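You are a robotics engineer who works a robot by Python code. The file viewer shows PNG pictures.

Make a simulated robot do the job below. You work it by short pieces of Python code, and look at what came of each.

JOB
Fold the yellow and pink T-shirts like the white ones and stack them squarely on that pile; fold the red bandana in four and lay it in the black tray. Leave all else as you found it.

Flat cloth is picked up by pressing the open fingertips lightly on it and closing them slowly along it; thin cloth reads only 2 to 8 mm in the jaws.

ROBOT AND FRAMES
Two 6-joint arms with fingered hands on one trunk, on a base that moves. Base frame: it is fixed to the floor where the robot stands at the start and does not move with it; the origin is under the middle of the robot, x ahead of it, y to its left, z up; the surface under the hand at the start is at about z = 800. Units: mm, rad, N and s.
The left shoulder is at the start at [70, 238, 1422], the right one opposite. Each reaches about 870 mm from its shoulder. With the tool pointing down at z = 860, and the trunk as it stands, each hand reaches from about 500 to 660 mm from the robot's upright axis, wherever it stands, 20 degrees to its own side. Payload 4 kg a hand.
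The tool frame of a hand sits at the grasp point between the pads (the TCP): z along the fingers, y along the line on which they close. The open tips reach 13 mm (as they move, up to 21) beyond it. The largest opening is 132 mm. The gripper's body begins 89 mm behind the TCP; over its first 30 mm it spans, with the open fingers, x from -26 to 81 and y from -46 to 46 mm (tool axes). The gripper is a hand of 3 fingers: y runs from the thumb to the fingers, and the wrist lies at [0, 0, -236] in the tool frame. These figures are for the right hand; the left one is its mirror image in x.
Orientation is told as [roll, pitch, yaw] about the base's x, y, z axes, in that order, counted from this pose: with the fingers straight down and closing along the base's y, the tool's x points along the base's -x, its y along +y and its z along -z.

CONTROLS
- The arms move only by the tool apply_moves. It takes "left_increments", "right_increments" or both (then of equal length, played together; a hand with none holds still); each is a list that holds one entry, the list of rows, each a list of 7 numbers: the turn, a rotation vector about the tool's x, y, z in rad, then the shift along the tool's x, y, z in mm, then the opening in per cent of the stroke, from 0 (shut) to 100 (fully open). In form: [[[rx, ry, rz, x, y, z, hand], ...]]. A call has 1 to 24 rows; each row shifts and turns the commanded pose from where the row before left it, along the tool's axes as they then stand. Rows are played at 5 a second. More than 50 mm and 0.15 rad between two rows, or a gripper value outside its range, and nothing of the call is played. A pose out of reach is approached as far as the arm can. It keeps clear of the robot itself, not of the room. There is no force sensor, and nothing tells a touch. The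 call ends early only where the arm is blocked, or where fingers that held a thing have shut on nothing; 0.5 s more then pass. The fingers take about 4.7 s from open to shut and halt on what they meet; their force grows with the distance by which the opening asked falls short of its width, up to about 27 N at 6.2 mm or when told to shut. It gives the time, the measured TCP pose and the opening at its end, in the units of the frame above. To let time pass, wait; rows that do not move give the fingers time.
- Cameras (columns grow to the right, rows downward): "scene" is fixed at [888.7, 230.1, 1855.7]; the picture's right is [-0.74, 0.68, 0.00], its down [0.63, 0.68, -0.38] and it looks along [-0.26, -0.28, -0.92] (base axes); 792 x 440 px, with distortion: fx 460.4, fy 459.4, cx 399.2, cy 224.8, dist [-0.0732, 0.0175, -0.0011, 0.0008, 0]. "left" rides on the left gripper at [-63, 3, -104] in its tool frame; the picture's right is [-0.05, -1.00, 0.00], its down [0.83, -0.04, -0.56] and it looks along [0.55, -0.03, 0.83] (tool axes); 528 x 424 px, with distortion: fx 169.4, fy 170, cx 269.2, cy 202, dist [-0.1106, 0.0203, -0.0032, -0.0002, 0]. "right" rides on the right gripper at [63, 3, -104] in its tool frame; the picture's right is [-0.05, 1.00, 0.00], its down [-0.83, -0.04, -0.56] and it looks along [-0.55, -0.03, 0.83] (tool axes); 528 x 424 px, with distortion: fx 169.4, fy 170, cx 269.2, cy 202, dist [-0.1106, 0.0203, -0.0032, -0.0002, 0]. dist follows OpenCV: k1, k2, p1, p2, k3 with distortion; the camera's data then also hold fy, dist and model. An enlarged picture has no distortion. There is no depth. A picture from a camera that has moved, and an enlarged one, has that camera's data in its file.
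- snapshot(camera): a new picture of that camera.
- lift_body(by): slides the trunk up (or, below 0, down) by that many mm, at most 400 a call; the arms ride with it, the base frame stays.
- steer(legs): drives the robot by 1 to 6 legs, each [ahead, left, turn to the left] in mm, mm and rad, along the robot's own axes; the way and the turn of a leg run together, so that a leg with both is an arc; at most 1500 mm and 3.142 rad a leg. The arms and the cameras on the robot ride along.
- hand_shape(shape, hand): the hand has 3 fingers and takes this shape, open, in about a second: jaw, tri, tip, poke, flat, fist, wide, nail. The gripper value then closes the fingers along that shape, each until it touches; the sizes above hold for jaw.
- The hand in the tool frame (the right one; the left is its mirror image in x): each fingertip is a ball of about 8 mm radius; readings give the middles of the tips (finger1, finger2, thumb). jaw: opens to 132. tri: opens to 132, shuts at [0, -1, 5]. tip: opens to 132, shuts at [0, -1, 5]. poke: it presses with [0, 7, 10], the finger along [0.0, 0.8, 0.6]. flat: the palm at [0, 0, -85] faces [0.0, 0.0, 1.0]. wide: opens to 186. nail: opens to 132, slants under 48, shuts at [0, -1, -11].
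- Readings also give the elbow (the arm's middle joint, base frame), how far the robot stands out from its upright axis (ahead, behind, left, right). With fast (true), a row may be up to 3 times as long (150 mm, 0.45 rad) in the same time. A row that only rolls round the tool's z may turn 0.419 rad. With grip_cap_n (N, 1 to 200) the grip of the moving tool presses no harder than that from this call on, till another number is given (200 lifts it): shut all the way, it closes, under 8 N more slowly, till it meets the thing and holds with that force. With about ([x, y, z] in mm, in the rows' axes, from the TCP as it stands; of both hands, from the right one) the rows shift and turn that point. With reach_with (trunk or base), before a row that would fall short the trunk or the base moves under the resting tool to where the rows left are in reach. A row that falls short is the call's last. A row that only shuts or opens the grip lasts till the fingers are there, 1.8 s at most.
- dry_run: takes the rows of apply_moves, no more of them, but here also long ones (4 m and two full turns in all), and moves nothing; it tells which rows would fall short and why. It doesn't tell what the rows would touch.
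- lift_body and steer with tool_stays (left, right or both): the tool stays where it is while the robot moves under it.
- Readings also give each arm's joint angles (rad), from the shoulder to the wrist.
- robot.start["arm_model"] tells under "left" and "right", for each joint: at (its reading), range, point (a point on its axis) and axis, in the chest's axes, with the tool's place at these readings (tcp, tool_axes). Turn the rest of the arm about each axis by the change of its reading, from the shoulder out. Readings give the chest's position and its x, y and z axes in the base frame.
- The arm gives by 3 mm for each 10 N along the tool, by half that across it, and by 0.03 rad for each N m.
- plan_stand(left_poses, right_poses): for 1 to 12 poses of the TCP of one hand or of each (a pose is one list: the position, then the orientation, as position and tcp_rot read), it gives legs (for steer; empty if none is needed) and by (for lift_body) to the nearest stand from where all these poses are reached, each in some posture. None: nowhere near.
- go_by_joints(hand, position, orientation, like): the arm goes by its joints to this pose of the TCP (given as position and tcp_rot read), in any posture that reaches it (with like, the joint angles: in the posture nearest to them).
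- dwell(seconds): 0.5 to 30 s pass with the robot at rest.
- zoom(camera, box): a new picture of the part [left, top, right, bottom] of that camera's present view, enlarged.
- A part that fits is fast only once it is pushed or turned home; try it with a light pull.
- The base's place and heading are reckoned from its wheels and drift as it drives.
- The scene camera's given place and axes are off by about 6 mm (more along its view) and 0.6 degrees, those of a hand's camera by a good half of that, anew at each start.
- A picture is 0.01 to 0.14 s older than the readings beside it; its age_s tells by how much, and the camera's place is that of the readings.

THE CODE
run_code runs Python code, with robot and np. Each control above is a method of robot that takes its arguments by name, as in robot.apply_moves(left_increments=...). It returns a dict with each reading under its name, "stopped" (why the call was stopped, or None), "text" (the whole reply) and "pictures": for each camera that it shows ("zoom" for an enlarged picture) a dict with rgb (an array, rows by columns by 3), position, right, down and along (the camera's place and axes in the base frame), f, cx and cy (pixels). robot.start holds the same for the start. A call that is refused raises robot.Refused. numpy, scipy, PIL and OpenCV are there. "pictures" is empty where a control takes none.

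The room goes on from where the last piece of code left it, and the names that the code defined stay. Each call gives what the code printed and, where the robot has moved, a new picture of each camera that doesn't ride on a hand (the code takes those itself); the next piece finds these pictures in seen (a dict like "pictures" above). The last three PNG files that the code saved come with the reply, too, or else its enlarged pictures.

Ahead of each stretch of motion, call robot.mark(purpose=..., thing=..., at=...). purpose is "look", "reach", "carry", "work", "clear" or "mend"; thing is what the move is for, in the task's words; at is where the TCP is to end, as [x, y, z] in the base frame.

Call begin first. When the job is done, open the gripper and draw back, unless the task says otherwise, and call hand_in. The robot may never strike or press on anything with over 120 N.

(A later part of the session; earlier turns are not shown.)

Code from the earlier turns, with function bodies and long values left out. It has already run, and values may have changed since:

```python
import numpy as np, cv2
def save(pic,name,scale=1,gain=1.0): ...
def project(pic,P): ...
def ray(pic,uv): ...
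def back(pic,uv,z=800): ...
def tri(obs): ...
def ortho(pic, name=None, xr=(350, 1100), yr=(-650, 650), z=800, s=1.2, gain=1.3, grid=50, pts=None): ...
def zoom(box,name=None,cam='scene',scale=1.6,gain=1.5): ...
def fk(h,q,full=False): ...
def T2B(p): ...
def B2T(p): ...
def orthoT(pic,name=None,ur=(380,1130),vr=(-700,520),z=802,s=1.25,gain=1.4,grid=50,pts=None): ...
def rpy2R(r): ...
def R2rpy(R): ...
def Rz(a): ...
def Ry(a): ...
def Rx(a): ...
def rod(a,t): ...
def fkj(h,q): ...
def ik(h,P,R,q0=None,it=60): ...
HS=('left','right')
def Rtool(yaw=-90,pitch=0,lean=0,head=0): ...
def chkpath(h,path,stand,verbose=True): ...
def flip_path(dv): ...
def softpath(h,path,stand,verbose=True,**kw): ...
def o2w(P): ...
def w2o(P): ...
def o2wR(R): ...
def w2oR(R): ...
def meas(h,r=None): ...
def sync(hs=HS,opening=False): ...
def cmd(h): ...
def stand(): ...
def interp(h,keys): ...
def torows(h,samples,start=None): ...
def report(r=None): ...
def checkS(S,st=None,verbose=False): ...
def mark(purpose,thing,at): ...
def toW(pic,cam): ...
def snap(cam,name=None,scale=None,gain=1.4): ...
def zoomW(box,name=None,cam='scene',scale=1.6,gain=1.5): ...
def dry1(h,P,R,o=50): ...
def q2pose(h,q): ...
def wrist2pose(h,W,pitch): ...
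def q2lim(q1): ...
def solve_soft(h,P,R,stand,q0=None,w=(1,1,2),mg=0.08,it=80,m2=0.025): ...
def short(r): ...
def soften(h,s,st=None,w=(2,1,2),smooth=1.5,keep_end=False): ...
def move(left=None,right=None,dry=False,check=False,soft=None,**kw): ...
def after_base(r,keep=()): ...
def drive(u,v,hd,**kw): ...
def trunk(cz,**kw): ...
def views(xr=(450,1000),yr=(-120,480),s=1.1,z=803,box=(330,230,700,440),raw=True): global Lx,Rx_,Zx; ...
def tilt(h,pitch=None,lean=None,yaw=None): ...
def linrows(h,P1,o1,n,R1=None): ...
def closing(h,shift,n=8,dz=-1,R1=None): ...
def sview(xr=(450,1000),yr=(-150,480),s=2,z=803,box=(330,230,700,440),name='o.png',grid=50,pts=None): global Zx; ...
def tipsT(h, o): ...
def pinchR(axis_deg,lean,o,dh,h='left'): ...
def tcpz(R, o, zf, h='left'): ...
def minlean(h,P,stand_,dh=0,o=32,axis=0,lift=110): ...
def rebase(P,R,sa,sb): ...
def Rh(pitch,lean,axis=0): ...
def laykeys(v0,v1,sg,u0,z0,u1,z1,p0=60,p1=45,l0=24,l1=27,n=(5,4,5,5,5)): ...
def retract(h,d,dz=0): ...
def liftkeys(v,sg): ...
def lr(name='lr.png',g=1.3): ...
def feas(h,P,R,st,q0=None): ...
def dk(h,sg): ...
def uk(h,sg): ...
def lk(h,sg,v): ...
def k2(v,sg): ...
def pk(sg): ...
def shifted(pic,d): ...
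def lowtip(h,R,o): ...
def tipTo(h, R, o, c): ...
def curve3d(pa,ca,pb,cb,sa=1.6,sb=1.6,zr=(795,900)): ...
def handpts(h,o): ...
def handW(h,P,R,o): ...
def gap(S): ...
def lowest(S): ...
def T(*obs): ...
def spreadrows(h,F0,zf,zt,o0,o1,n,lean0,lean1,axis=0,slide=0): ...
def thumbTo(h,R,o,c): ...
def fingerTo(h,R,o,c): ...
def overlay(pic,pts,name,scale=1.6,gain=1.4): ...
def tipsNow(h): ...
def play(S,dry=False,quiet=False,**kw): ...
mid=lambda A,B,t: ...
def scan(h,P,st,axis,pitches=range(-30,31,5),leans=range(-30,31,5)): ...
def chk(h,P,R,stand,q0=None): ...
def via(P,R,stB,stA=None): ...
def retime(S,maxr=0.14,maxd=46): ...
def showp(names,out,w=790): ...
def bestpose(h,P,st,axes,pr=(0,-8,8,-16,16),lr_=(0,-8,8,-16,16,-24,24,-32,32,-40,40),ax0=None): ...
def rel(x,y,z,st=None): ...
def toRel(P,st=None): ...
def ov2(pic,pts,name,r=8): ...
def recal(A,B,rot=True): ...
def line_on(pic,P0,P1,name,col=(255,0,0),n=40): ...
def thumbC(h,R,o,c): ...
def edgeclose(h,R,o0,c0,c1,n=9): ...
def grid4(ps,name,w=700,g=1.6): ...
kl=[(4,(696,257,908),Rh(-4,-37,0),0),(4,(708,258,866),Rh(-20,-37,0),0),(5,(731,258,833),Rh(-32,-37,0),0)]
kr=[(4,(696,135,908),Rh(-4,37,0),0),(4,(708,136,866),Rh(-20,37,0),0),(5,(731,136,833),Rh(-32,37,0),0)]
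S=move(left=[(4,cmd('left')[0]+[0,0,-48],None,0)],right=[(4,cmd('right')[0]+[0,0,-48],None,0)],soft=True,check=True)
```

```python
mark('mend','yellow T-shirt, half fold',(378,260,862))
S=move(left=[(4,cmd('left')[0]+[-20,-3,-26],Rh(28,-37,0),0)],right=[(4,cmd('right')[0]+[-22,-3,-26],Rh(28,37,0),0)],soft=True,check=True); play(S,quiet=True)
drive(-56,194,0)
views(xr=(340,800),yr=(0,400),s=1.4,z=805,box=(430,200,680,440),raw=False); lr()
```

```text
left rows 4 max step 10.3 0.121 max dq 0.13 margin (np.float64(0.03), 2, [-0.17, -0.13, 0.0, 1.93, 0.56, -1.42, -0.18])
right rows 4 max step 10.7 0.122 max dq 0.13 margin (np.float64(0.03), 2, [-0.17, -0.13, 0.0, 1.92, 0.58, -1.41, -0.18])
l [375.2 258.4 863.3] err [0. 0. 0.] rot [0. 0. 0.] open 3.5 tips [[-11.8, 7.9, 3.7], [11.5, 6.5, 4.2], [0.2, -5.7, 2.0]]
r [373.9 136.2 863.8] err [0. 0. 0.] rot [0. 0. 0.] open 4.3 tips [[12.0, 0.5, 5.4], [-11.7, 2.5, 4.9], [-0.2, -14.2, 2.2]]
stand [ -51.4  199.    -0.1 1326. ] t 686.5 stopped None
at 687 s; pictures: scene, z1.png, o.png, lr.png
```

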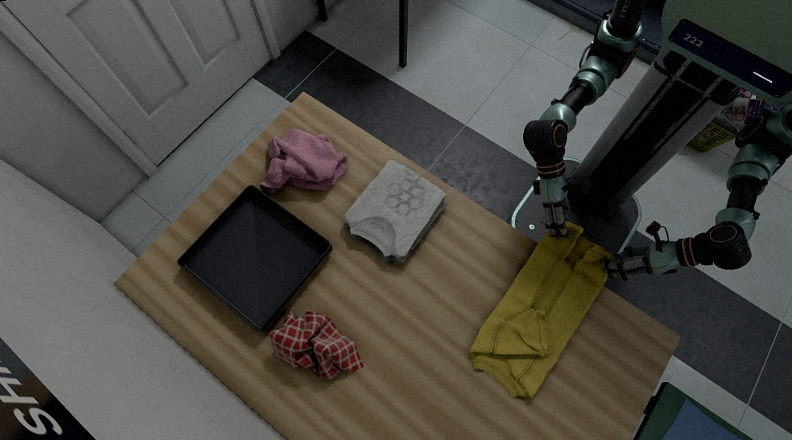

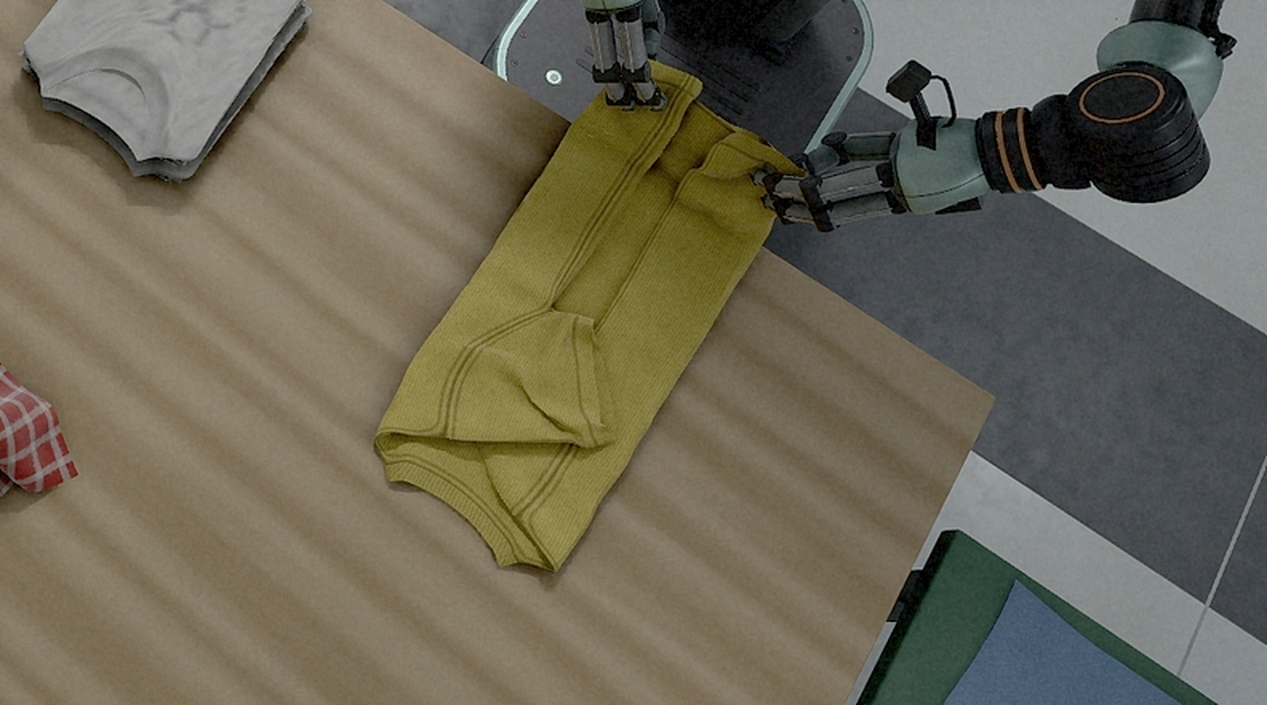

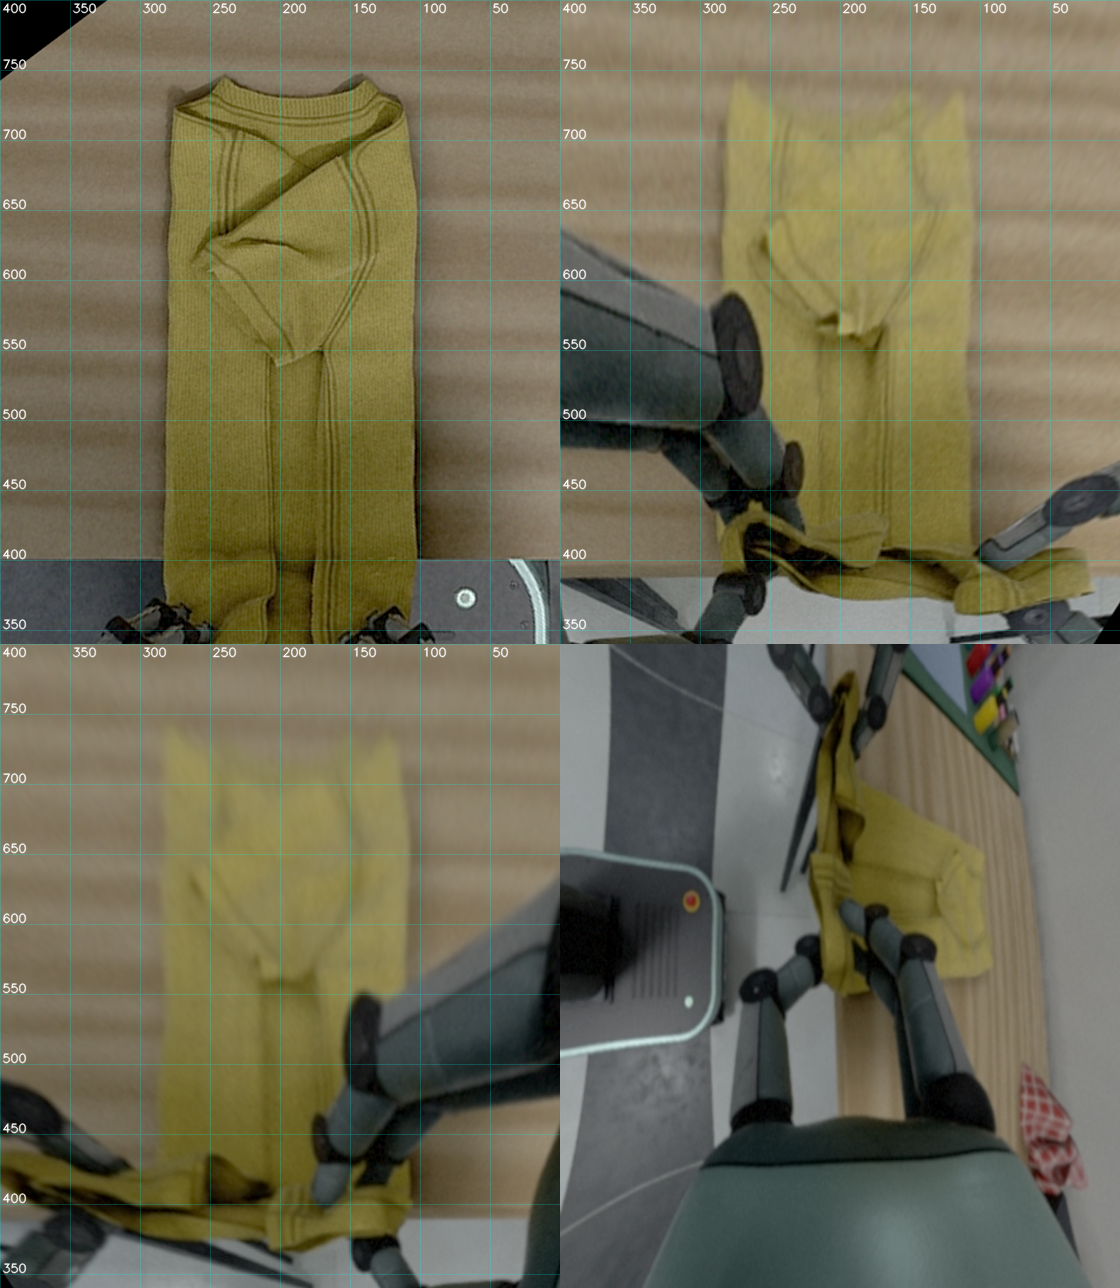

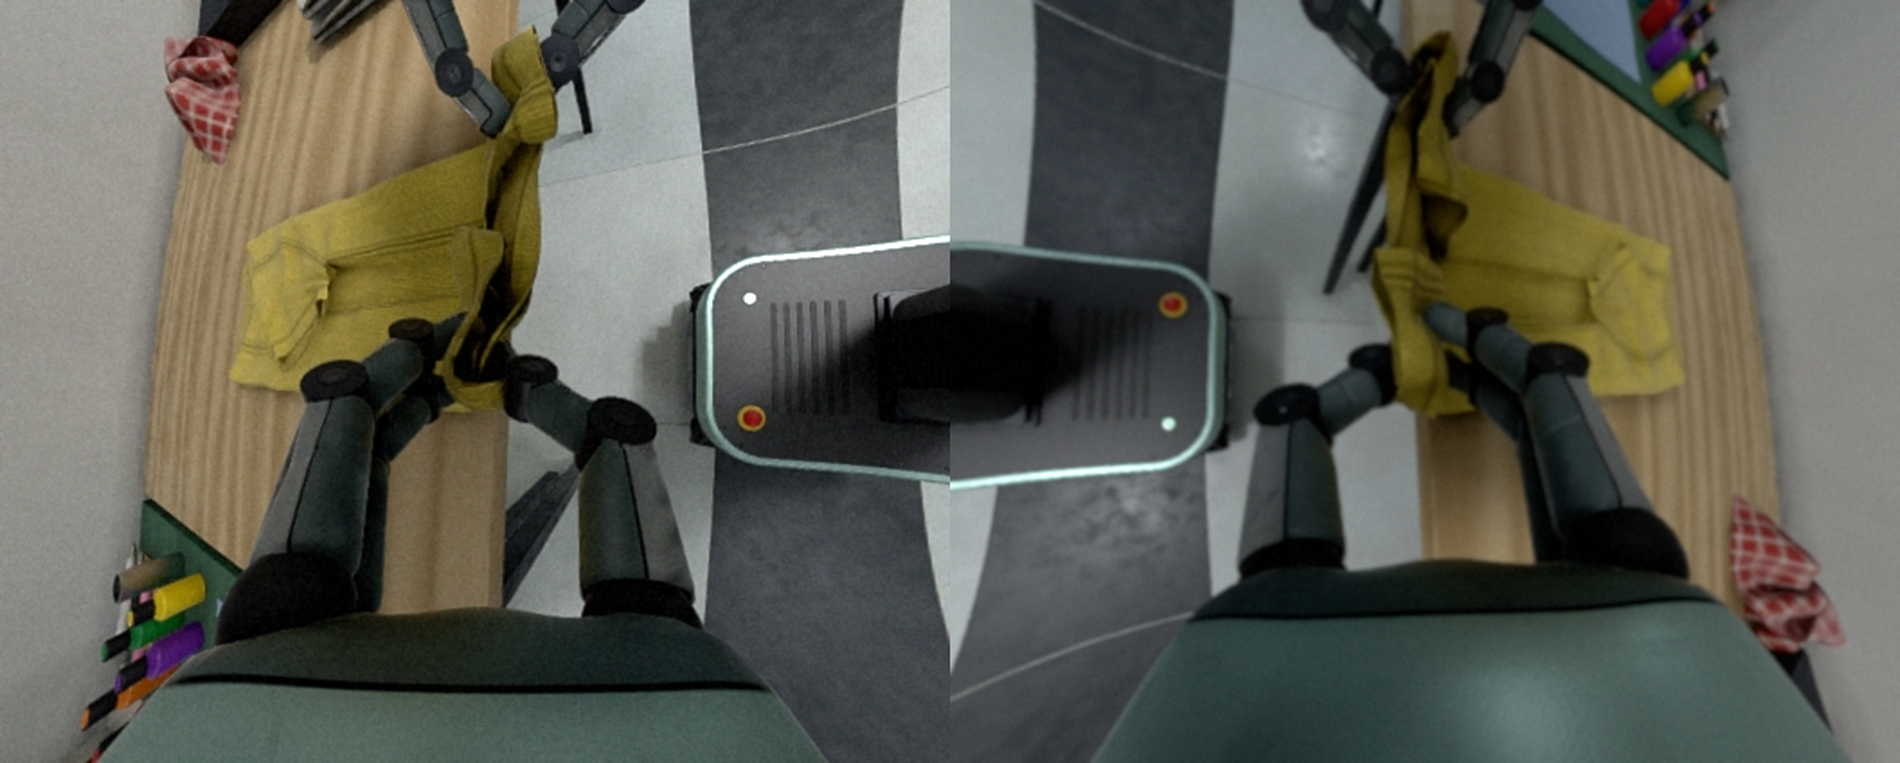

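```python
mark('work','yellow T-shirt, half fold',(688,258,832))
S=move(left=[(4,(386,258,876),Rh(6,-38,0),0)],right=[(4,(385,136,876),Rh(6,38,0),0)],soft=True,check=True); play(S,quiet=True)
drive(218,198,0)
Zx=zoomW((430,240,650,440),'z2.png')
kl=[(3,(672,258,860),Rh(-14,-37,0),0),(5,(686,258,834),Rh(-34,-37,0),0)]
kr=[(3,(672,136,860),Rh(-14,37,0),0),(5,(686,136,834),Rh(-34,37,0),0)]
S=move(left=kl,right=kr,soft=True,check=True); print(lowest(S)); play(S)
views(xr=(460,820),yr=(0,400),s=1.55,z=812,box=(430,240,650,440),raw=False)
```

```text
left rows 4 max step 5.2 0.12 max dq 0.12 margin (np.float64(0.03), 0, [-0.19, -0.13, 0.0, 1.94, 0.56, -1.42, -0.18])
right rows 4 max step 5.2 0.122 max dq 0.13 margin (np.float64(0.05), 3, [0.02, -0.11, 0.0, 1.81, 0.56, -1.71, 0.07])
l [661.5 253.6 876.3] err [0. 0. 0.] rot [0. 0. 0.] open 3.5 tips [[-11.8, 7.9, 3.7], [11.5, 6.5, 4.2], [0.2, -5.7, 2.0]]
r [660.2 131.6 876.3] err [0. 0. 0.] rot [0. 0. 0.] open 4.3 tips [[12.0, 0.5, 5.4], [-11.7, 2.5, 4.9], [-0.2, -14.2, 2.2]]
stand [ 221.5  195.2   -0.5 1326. ] t 690.6 stopped None
left rows 8 max step 7.6 0.139 max dq 0.14 margin (np.float64(0.06), 0, [0.08, -0.1, 0.0, 1.73, 0.57, -1.76, 0.14])
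right rows 8 max step 8.0 0.138 max dq 0.14 margin (np.float64(0.04), 0, [0.09, -0.12, 0.0, 1.72, 0.55, -1.77, 0.12])
{'left': [853, 846, 838, 832, 825, 819, 813, 810], 'right': [853, 846, 838, 832, 825, 819, 813, 810]}
l [687.1 257.5 833.7] err [ 1.1 -0.5 -0.3] rot [-0.  0. -0.] open 3.8 tips [[-11.8, 7.9, 3.7], [11.5, 6.5, 4.2], [0.2, -5.7, 2.0]]
r [686.8 136.2 833.5] err [ 0.8  0.2 -0.5] rot [0.   0.   0.01] open 4.3 tips [[11.9, -0.1, 4.0], [-11.9, 1.4, 4.8], [-0.2, -14.2, 2.2]]
stand [ 221.5  195.2   -0.5 1326. ] t 693.5 stopped None
at 694 s; pictures: scene, z2.png, z1.png, o.png
```

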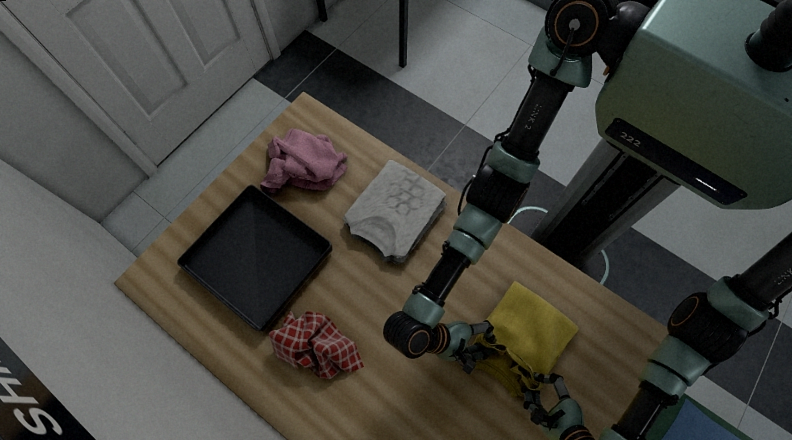

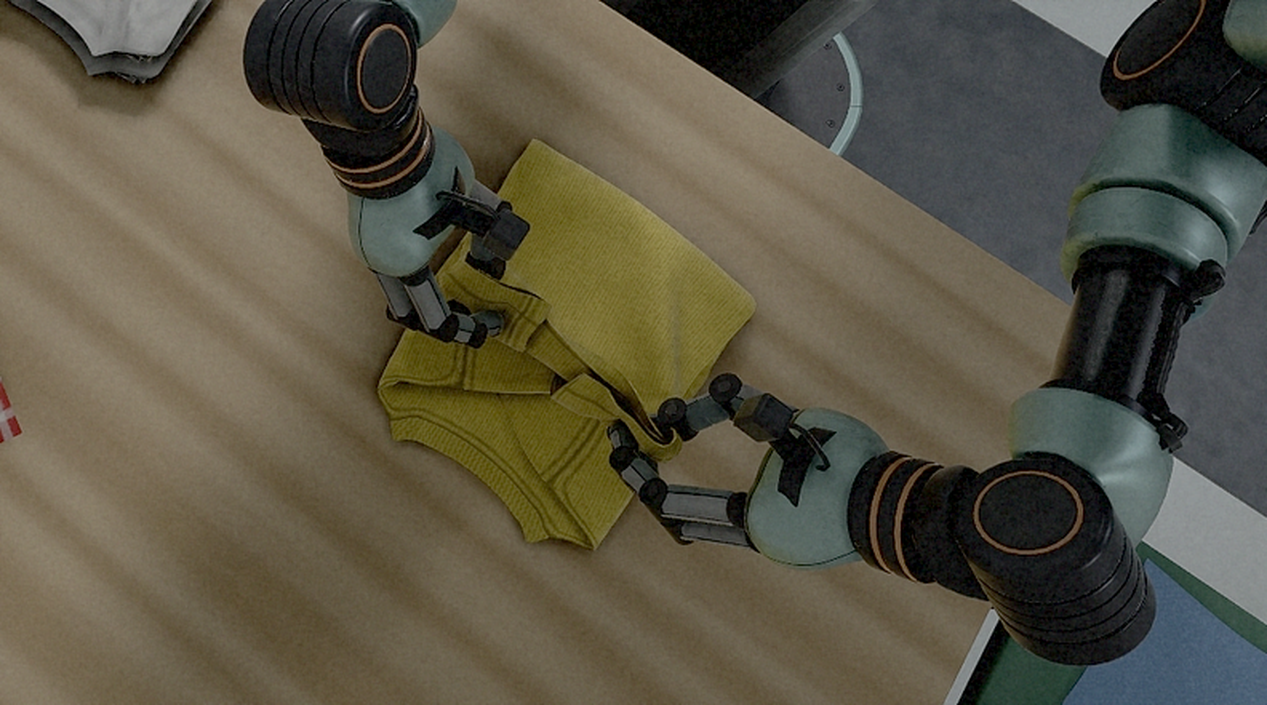

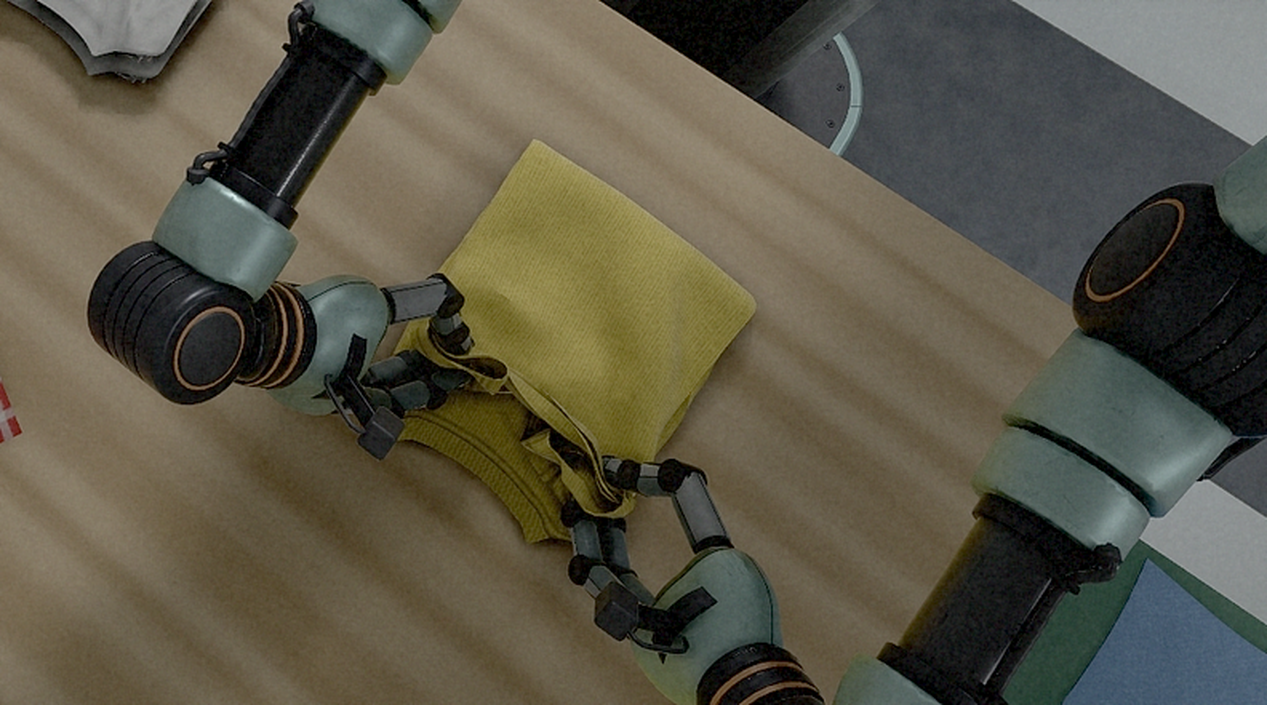

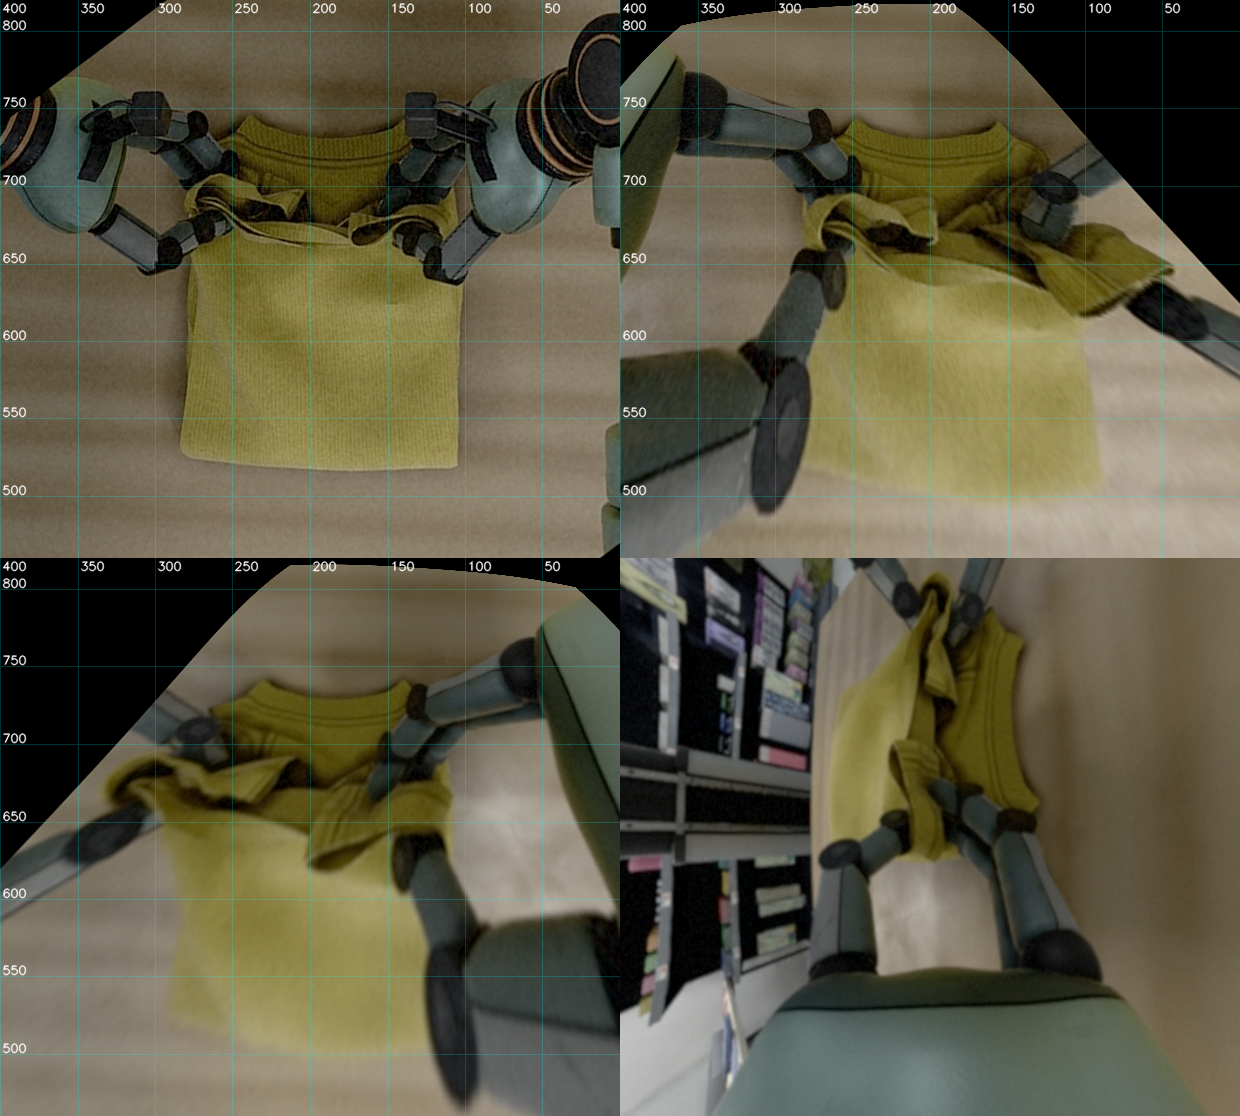

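```python
report()
views(xr=(420,860),yr=(-20,420),s=1.4,z=810)
lr()
```

```text
l [687.1 257.5 833.7] err [ 1.1 -0.5 -0.3] rot [-0.  0. -0.] open 3.8 tips [[-11.8, 7.9, 3.7], [11.5, 6.5, 4.2], [0.2, -5.7, 2.0]]
r [686.8 136.2 833.5] err [ 0.8  0.2 -0.5] rot [0.   0.   0.01] open 4.3 tips [[11.9, -0.1, 4.0], [-11.9, 1.4, 4.8], [-0.2, -14.2, 2.2]]
stand [ 221.5  195.2   -0.5 1326. ] t 693.5 stopped None
at 697 s; pictures: z1.png, o.png, lr.png
```

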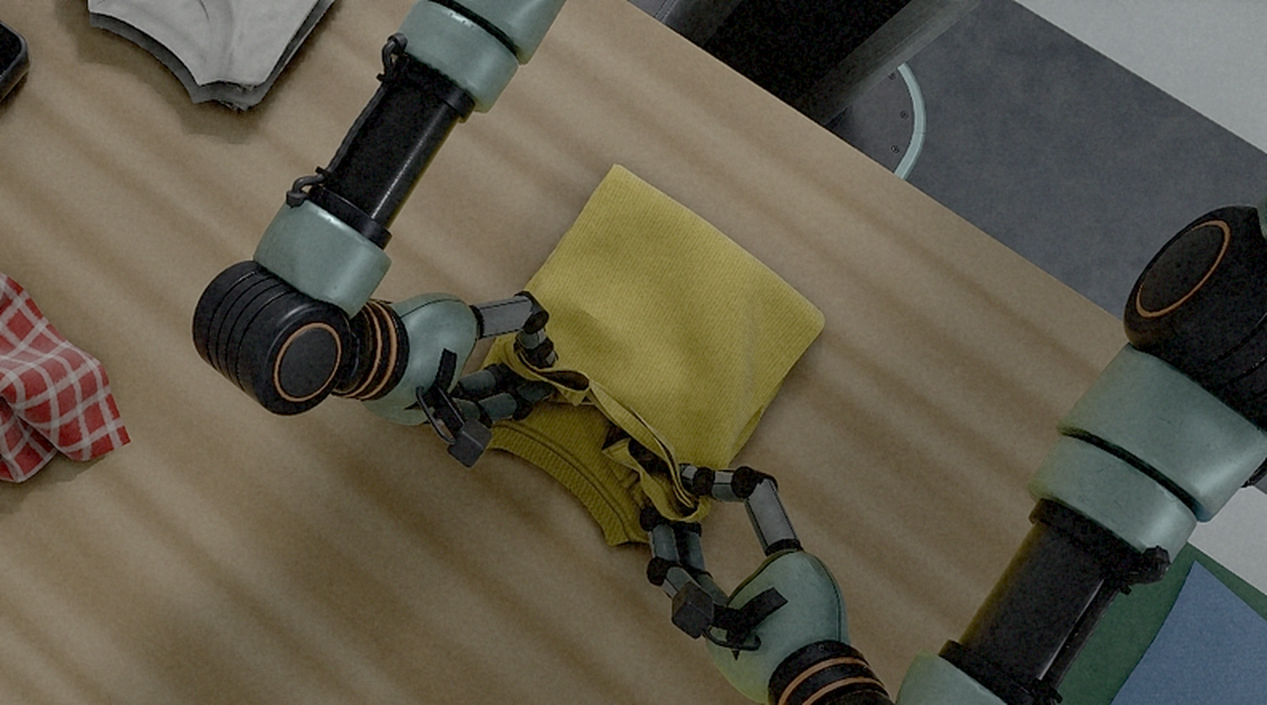

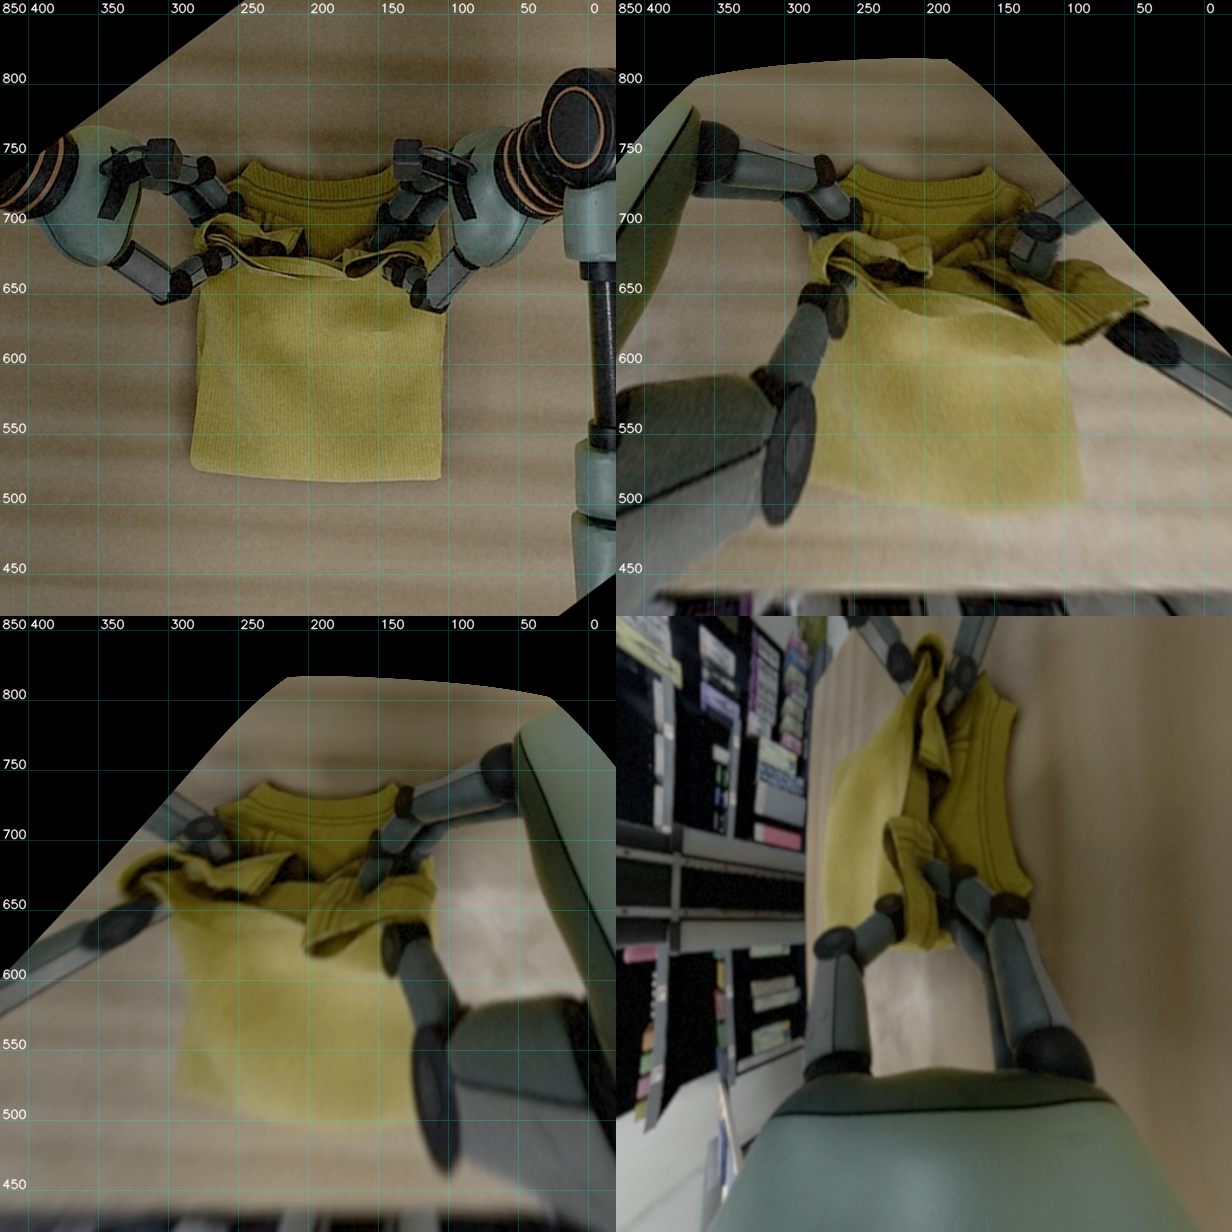

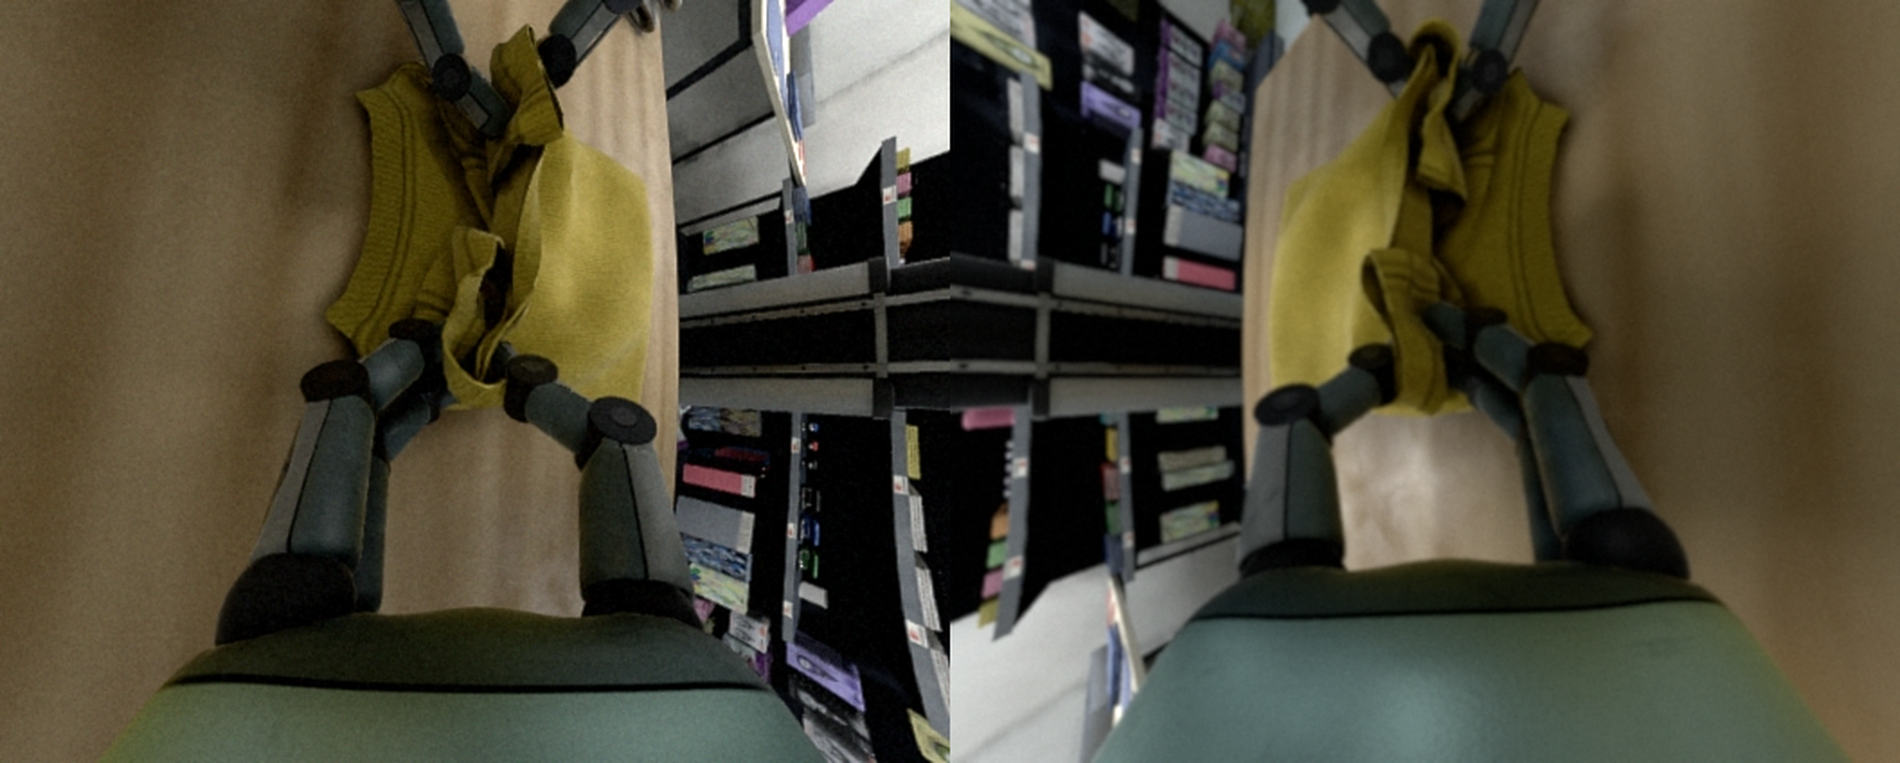

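```python
for h in HS: print(h,np.round(tipsNow(h),1))
K={}
for h,l,v in (('left',-37,258),('right',37,136)):
    R1=Rh(-18,l,0); R2=Rh(-6,l,0); R3=Rh(0,l,0)
    th=tipsNow(h)[2]
    P1=thumbC(h,R1,30,(th[0]+2,th[1],829)); P2=thumbC(h,R2,34,(th[0]+30,th[1],830)); P3=thumbC(h,R3,34,(th[0]+48,th[1],850))
    s=1 if h=='left' else -1
    K[h]=[(6,P1,R1,30/1.32),(4,P2,R2,34/1.32),(2,P3,R3,34/1.32),(4,P3+[-10,s*50,70],Rh(0,l*0.8,0),34/1.32)]
S=move(left=K['left'],right=K['right'],soft=True,check=True)
print(gap(S)); print(lowest(S))
for P,R,o in S['left']: print(np.round(P+tipsT('left',o*1.32)@R.T).tolist())
```

```text
left [[695.9 245.8 832.7]
 [686.8 264.2 821.5]
 [681.4 256.5 835.5]]
right [[688.9 148.1 836.9]
 [681.9 129.5 823.6]
 [674.  137.2 839.9]]
left rows 16 max step 27.1 0.061 max dq 0.09 margin (np.float64(0.1), 11, [0.38, -0.06, 0.0, 1.29, 0.59, -1.63, 0.08])
right rows 16 max step 27.1 0.061 max dq 0.09 margin (np.float64(0.07), 12, [0.35, -0.09, 0.0, 1.39, 0.53, -1.7, 0.1])
[81, 81, 82, 82, 82, 83, 83, 83, 83, 83, 83, 83, 97, 128, 162, 178]
{'left': [809, 807, 804, 801, 799, 799, 800, 802, 805, 808, 819, 834, 852, 874, 893, 905], 'right': [809, 807, 804, 801, 799, 799, 800, 802, 805, 808, 819, 834, 852, 874, 893, 905]}
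[[691.0, 265.0, 818.0], [699.0, 245.0, 830.0], [677.0, 256.0, 836.0]]
[[696.0, 265.0, 815.0], [703.0, 246.0, 827.0], [677.0, 256.0, 835.0]]
[[703.0, 265.0, 811.0], [709.0, 246.0, 824.0], [678.0, 256.0, 834.0]]
[[710.0, 265.0, 809.0], [716.0, 246.0, 822.0], [679.0, 256.0, 832.0]]
[[717.0, 265.0, 807.0], [723.0, 246.0, 821.0], [681.0, 256.0, 830.0]]
[[725.0, 265.0, 806.0], [730.0, 246.0, 820.0], [683.0, 257.0, 829.0]]
[[733.0, 265.0, 808.0], [737.0, 246.0, 822.0], [689.0, 257.0, 828.0]]
[[742.0, 265.0, 810.0], [745.0, 246.0, 824.0], [696.0, 257.0, 828.0]]
[[751.0, 265.0, 813.0], [754.0, 246.0, 827.0], [703.0, 257.0, 829.0]]
[[761.0, 265.0, 816.0], [763.0, 246.0, 831.0], [711.0, 257.0, 830.0]]
[[773.0, 265.0, 826.0], [774.0, 246.0, 841.0], [722.0, 257.0, 837.0]]
[[780.0, 265.0, 842.0], [780.0, 246.0, 856.0], [729.0, 257.0, 850.0]]
[[779.0, 273.0, 860.0], [779.0, 253.0, 873.0], [728.0, 264.0, 867.0]]
[[776.0, 289.0, 881.0], [776.0, 269.0, 894.0], [725.0, 280.0, 889.0]]
[[772.0, 306.0, 901.0], [772.0, 286.0, 913.0], [721.0, 297.0, 908.0]]
[[770.0, 317.0, 913.0], [770.0, 296.0, 924.0], [719.0, 307.0, 920.0]]
at 697 s; pictures: none, as the robot has not moved
```

```python
K={}
for h,l,v in (('left',-37,258),('right',37,136)):
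    R1=Rh(-8,l,0); R2=Rh(6,l,0); R3=Rh(6,l,0)
    th=tipsNow(h)[2]
    P1=thumbC(h,R1,28,(682,v,834)); P2=thumbC(h,R2,32,(708,v,828)); P3=thumbC(h,R3,34,(728,v,845))
    s=1 if h=='left' else -1
    K[h]=[(6,P1,R1,28/1.32),(4,P2,R2,32/1.32),(2,P3,R3,34/1.32),(4,P3+[-15,s*60,75],Rh(0,l*0.8,0),34/1.32)]
S=move(left=K['left'],right=K['right'],soft=True,check=True)
print(gap(S)); lw=lowest(S); print(lw)
if min(min(v) for v in lw.values())>=807:
    mark('clear','yellow T-shirt',K['left'][-1][1]); play(S)
    views(xr=(420,860),yr=(-20,420),s=1.4,z=815)
    lr()
```

```text
left rows 16 max step 30.6 0.091 max dq 0.11 margin (np.float64(0.09), 7, [0.24, -0.07, 0.0, 1.42, 0.58, -1.62, 0.06])
right rows 16 max step 30.6 0.091 max dq 0.11 margin (np.float64(0.06), 7, [0.25, -0.1, 0.0, 1.41, 0.55, -1.62, 0.05])
[81, 82, 83, 84, 85, 85, 85, 85, 85, 85, 85, 85, 102, 140, 181, 201]
{'left': [811, 810, 810, 810, 811, 811, 813, 815, 816, 817, 823, 834, 851, 874, 895, 907], 'right': [811, 810, 810, 810, 811, 811, 813, 815, 816, 817, 823, 834, 851, 874, 895, 907]}
l [738.1 320.5 925.7] err [-0.1  0.3  0.2] rot [ 0. -0. -0.] open 32.7 tips [[-12.3, 25.7, 6.4], [11.7, 24.7, 4.6], [0.3, -26.2, 3.8]]
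r [738.3  74.1 924.9] err [ 0.   0.3 -0.6] rot [0. 0. 0.] open 31.3 tips [[12.7, 25.1, 6.2], [-12.2, 25.1, 6.4], [0.5, -25.7, 5.0]]
stand [ 221.5  195.2   -0.5 1326. ] t 700.7 stopped None
at 701 s; pictures: scene, z1.png, o.png, lr.png
```

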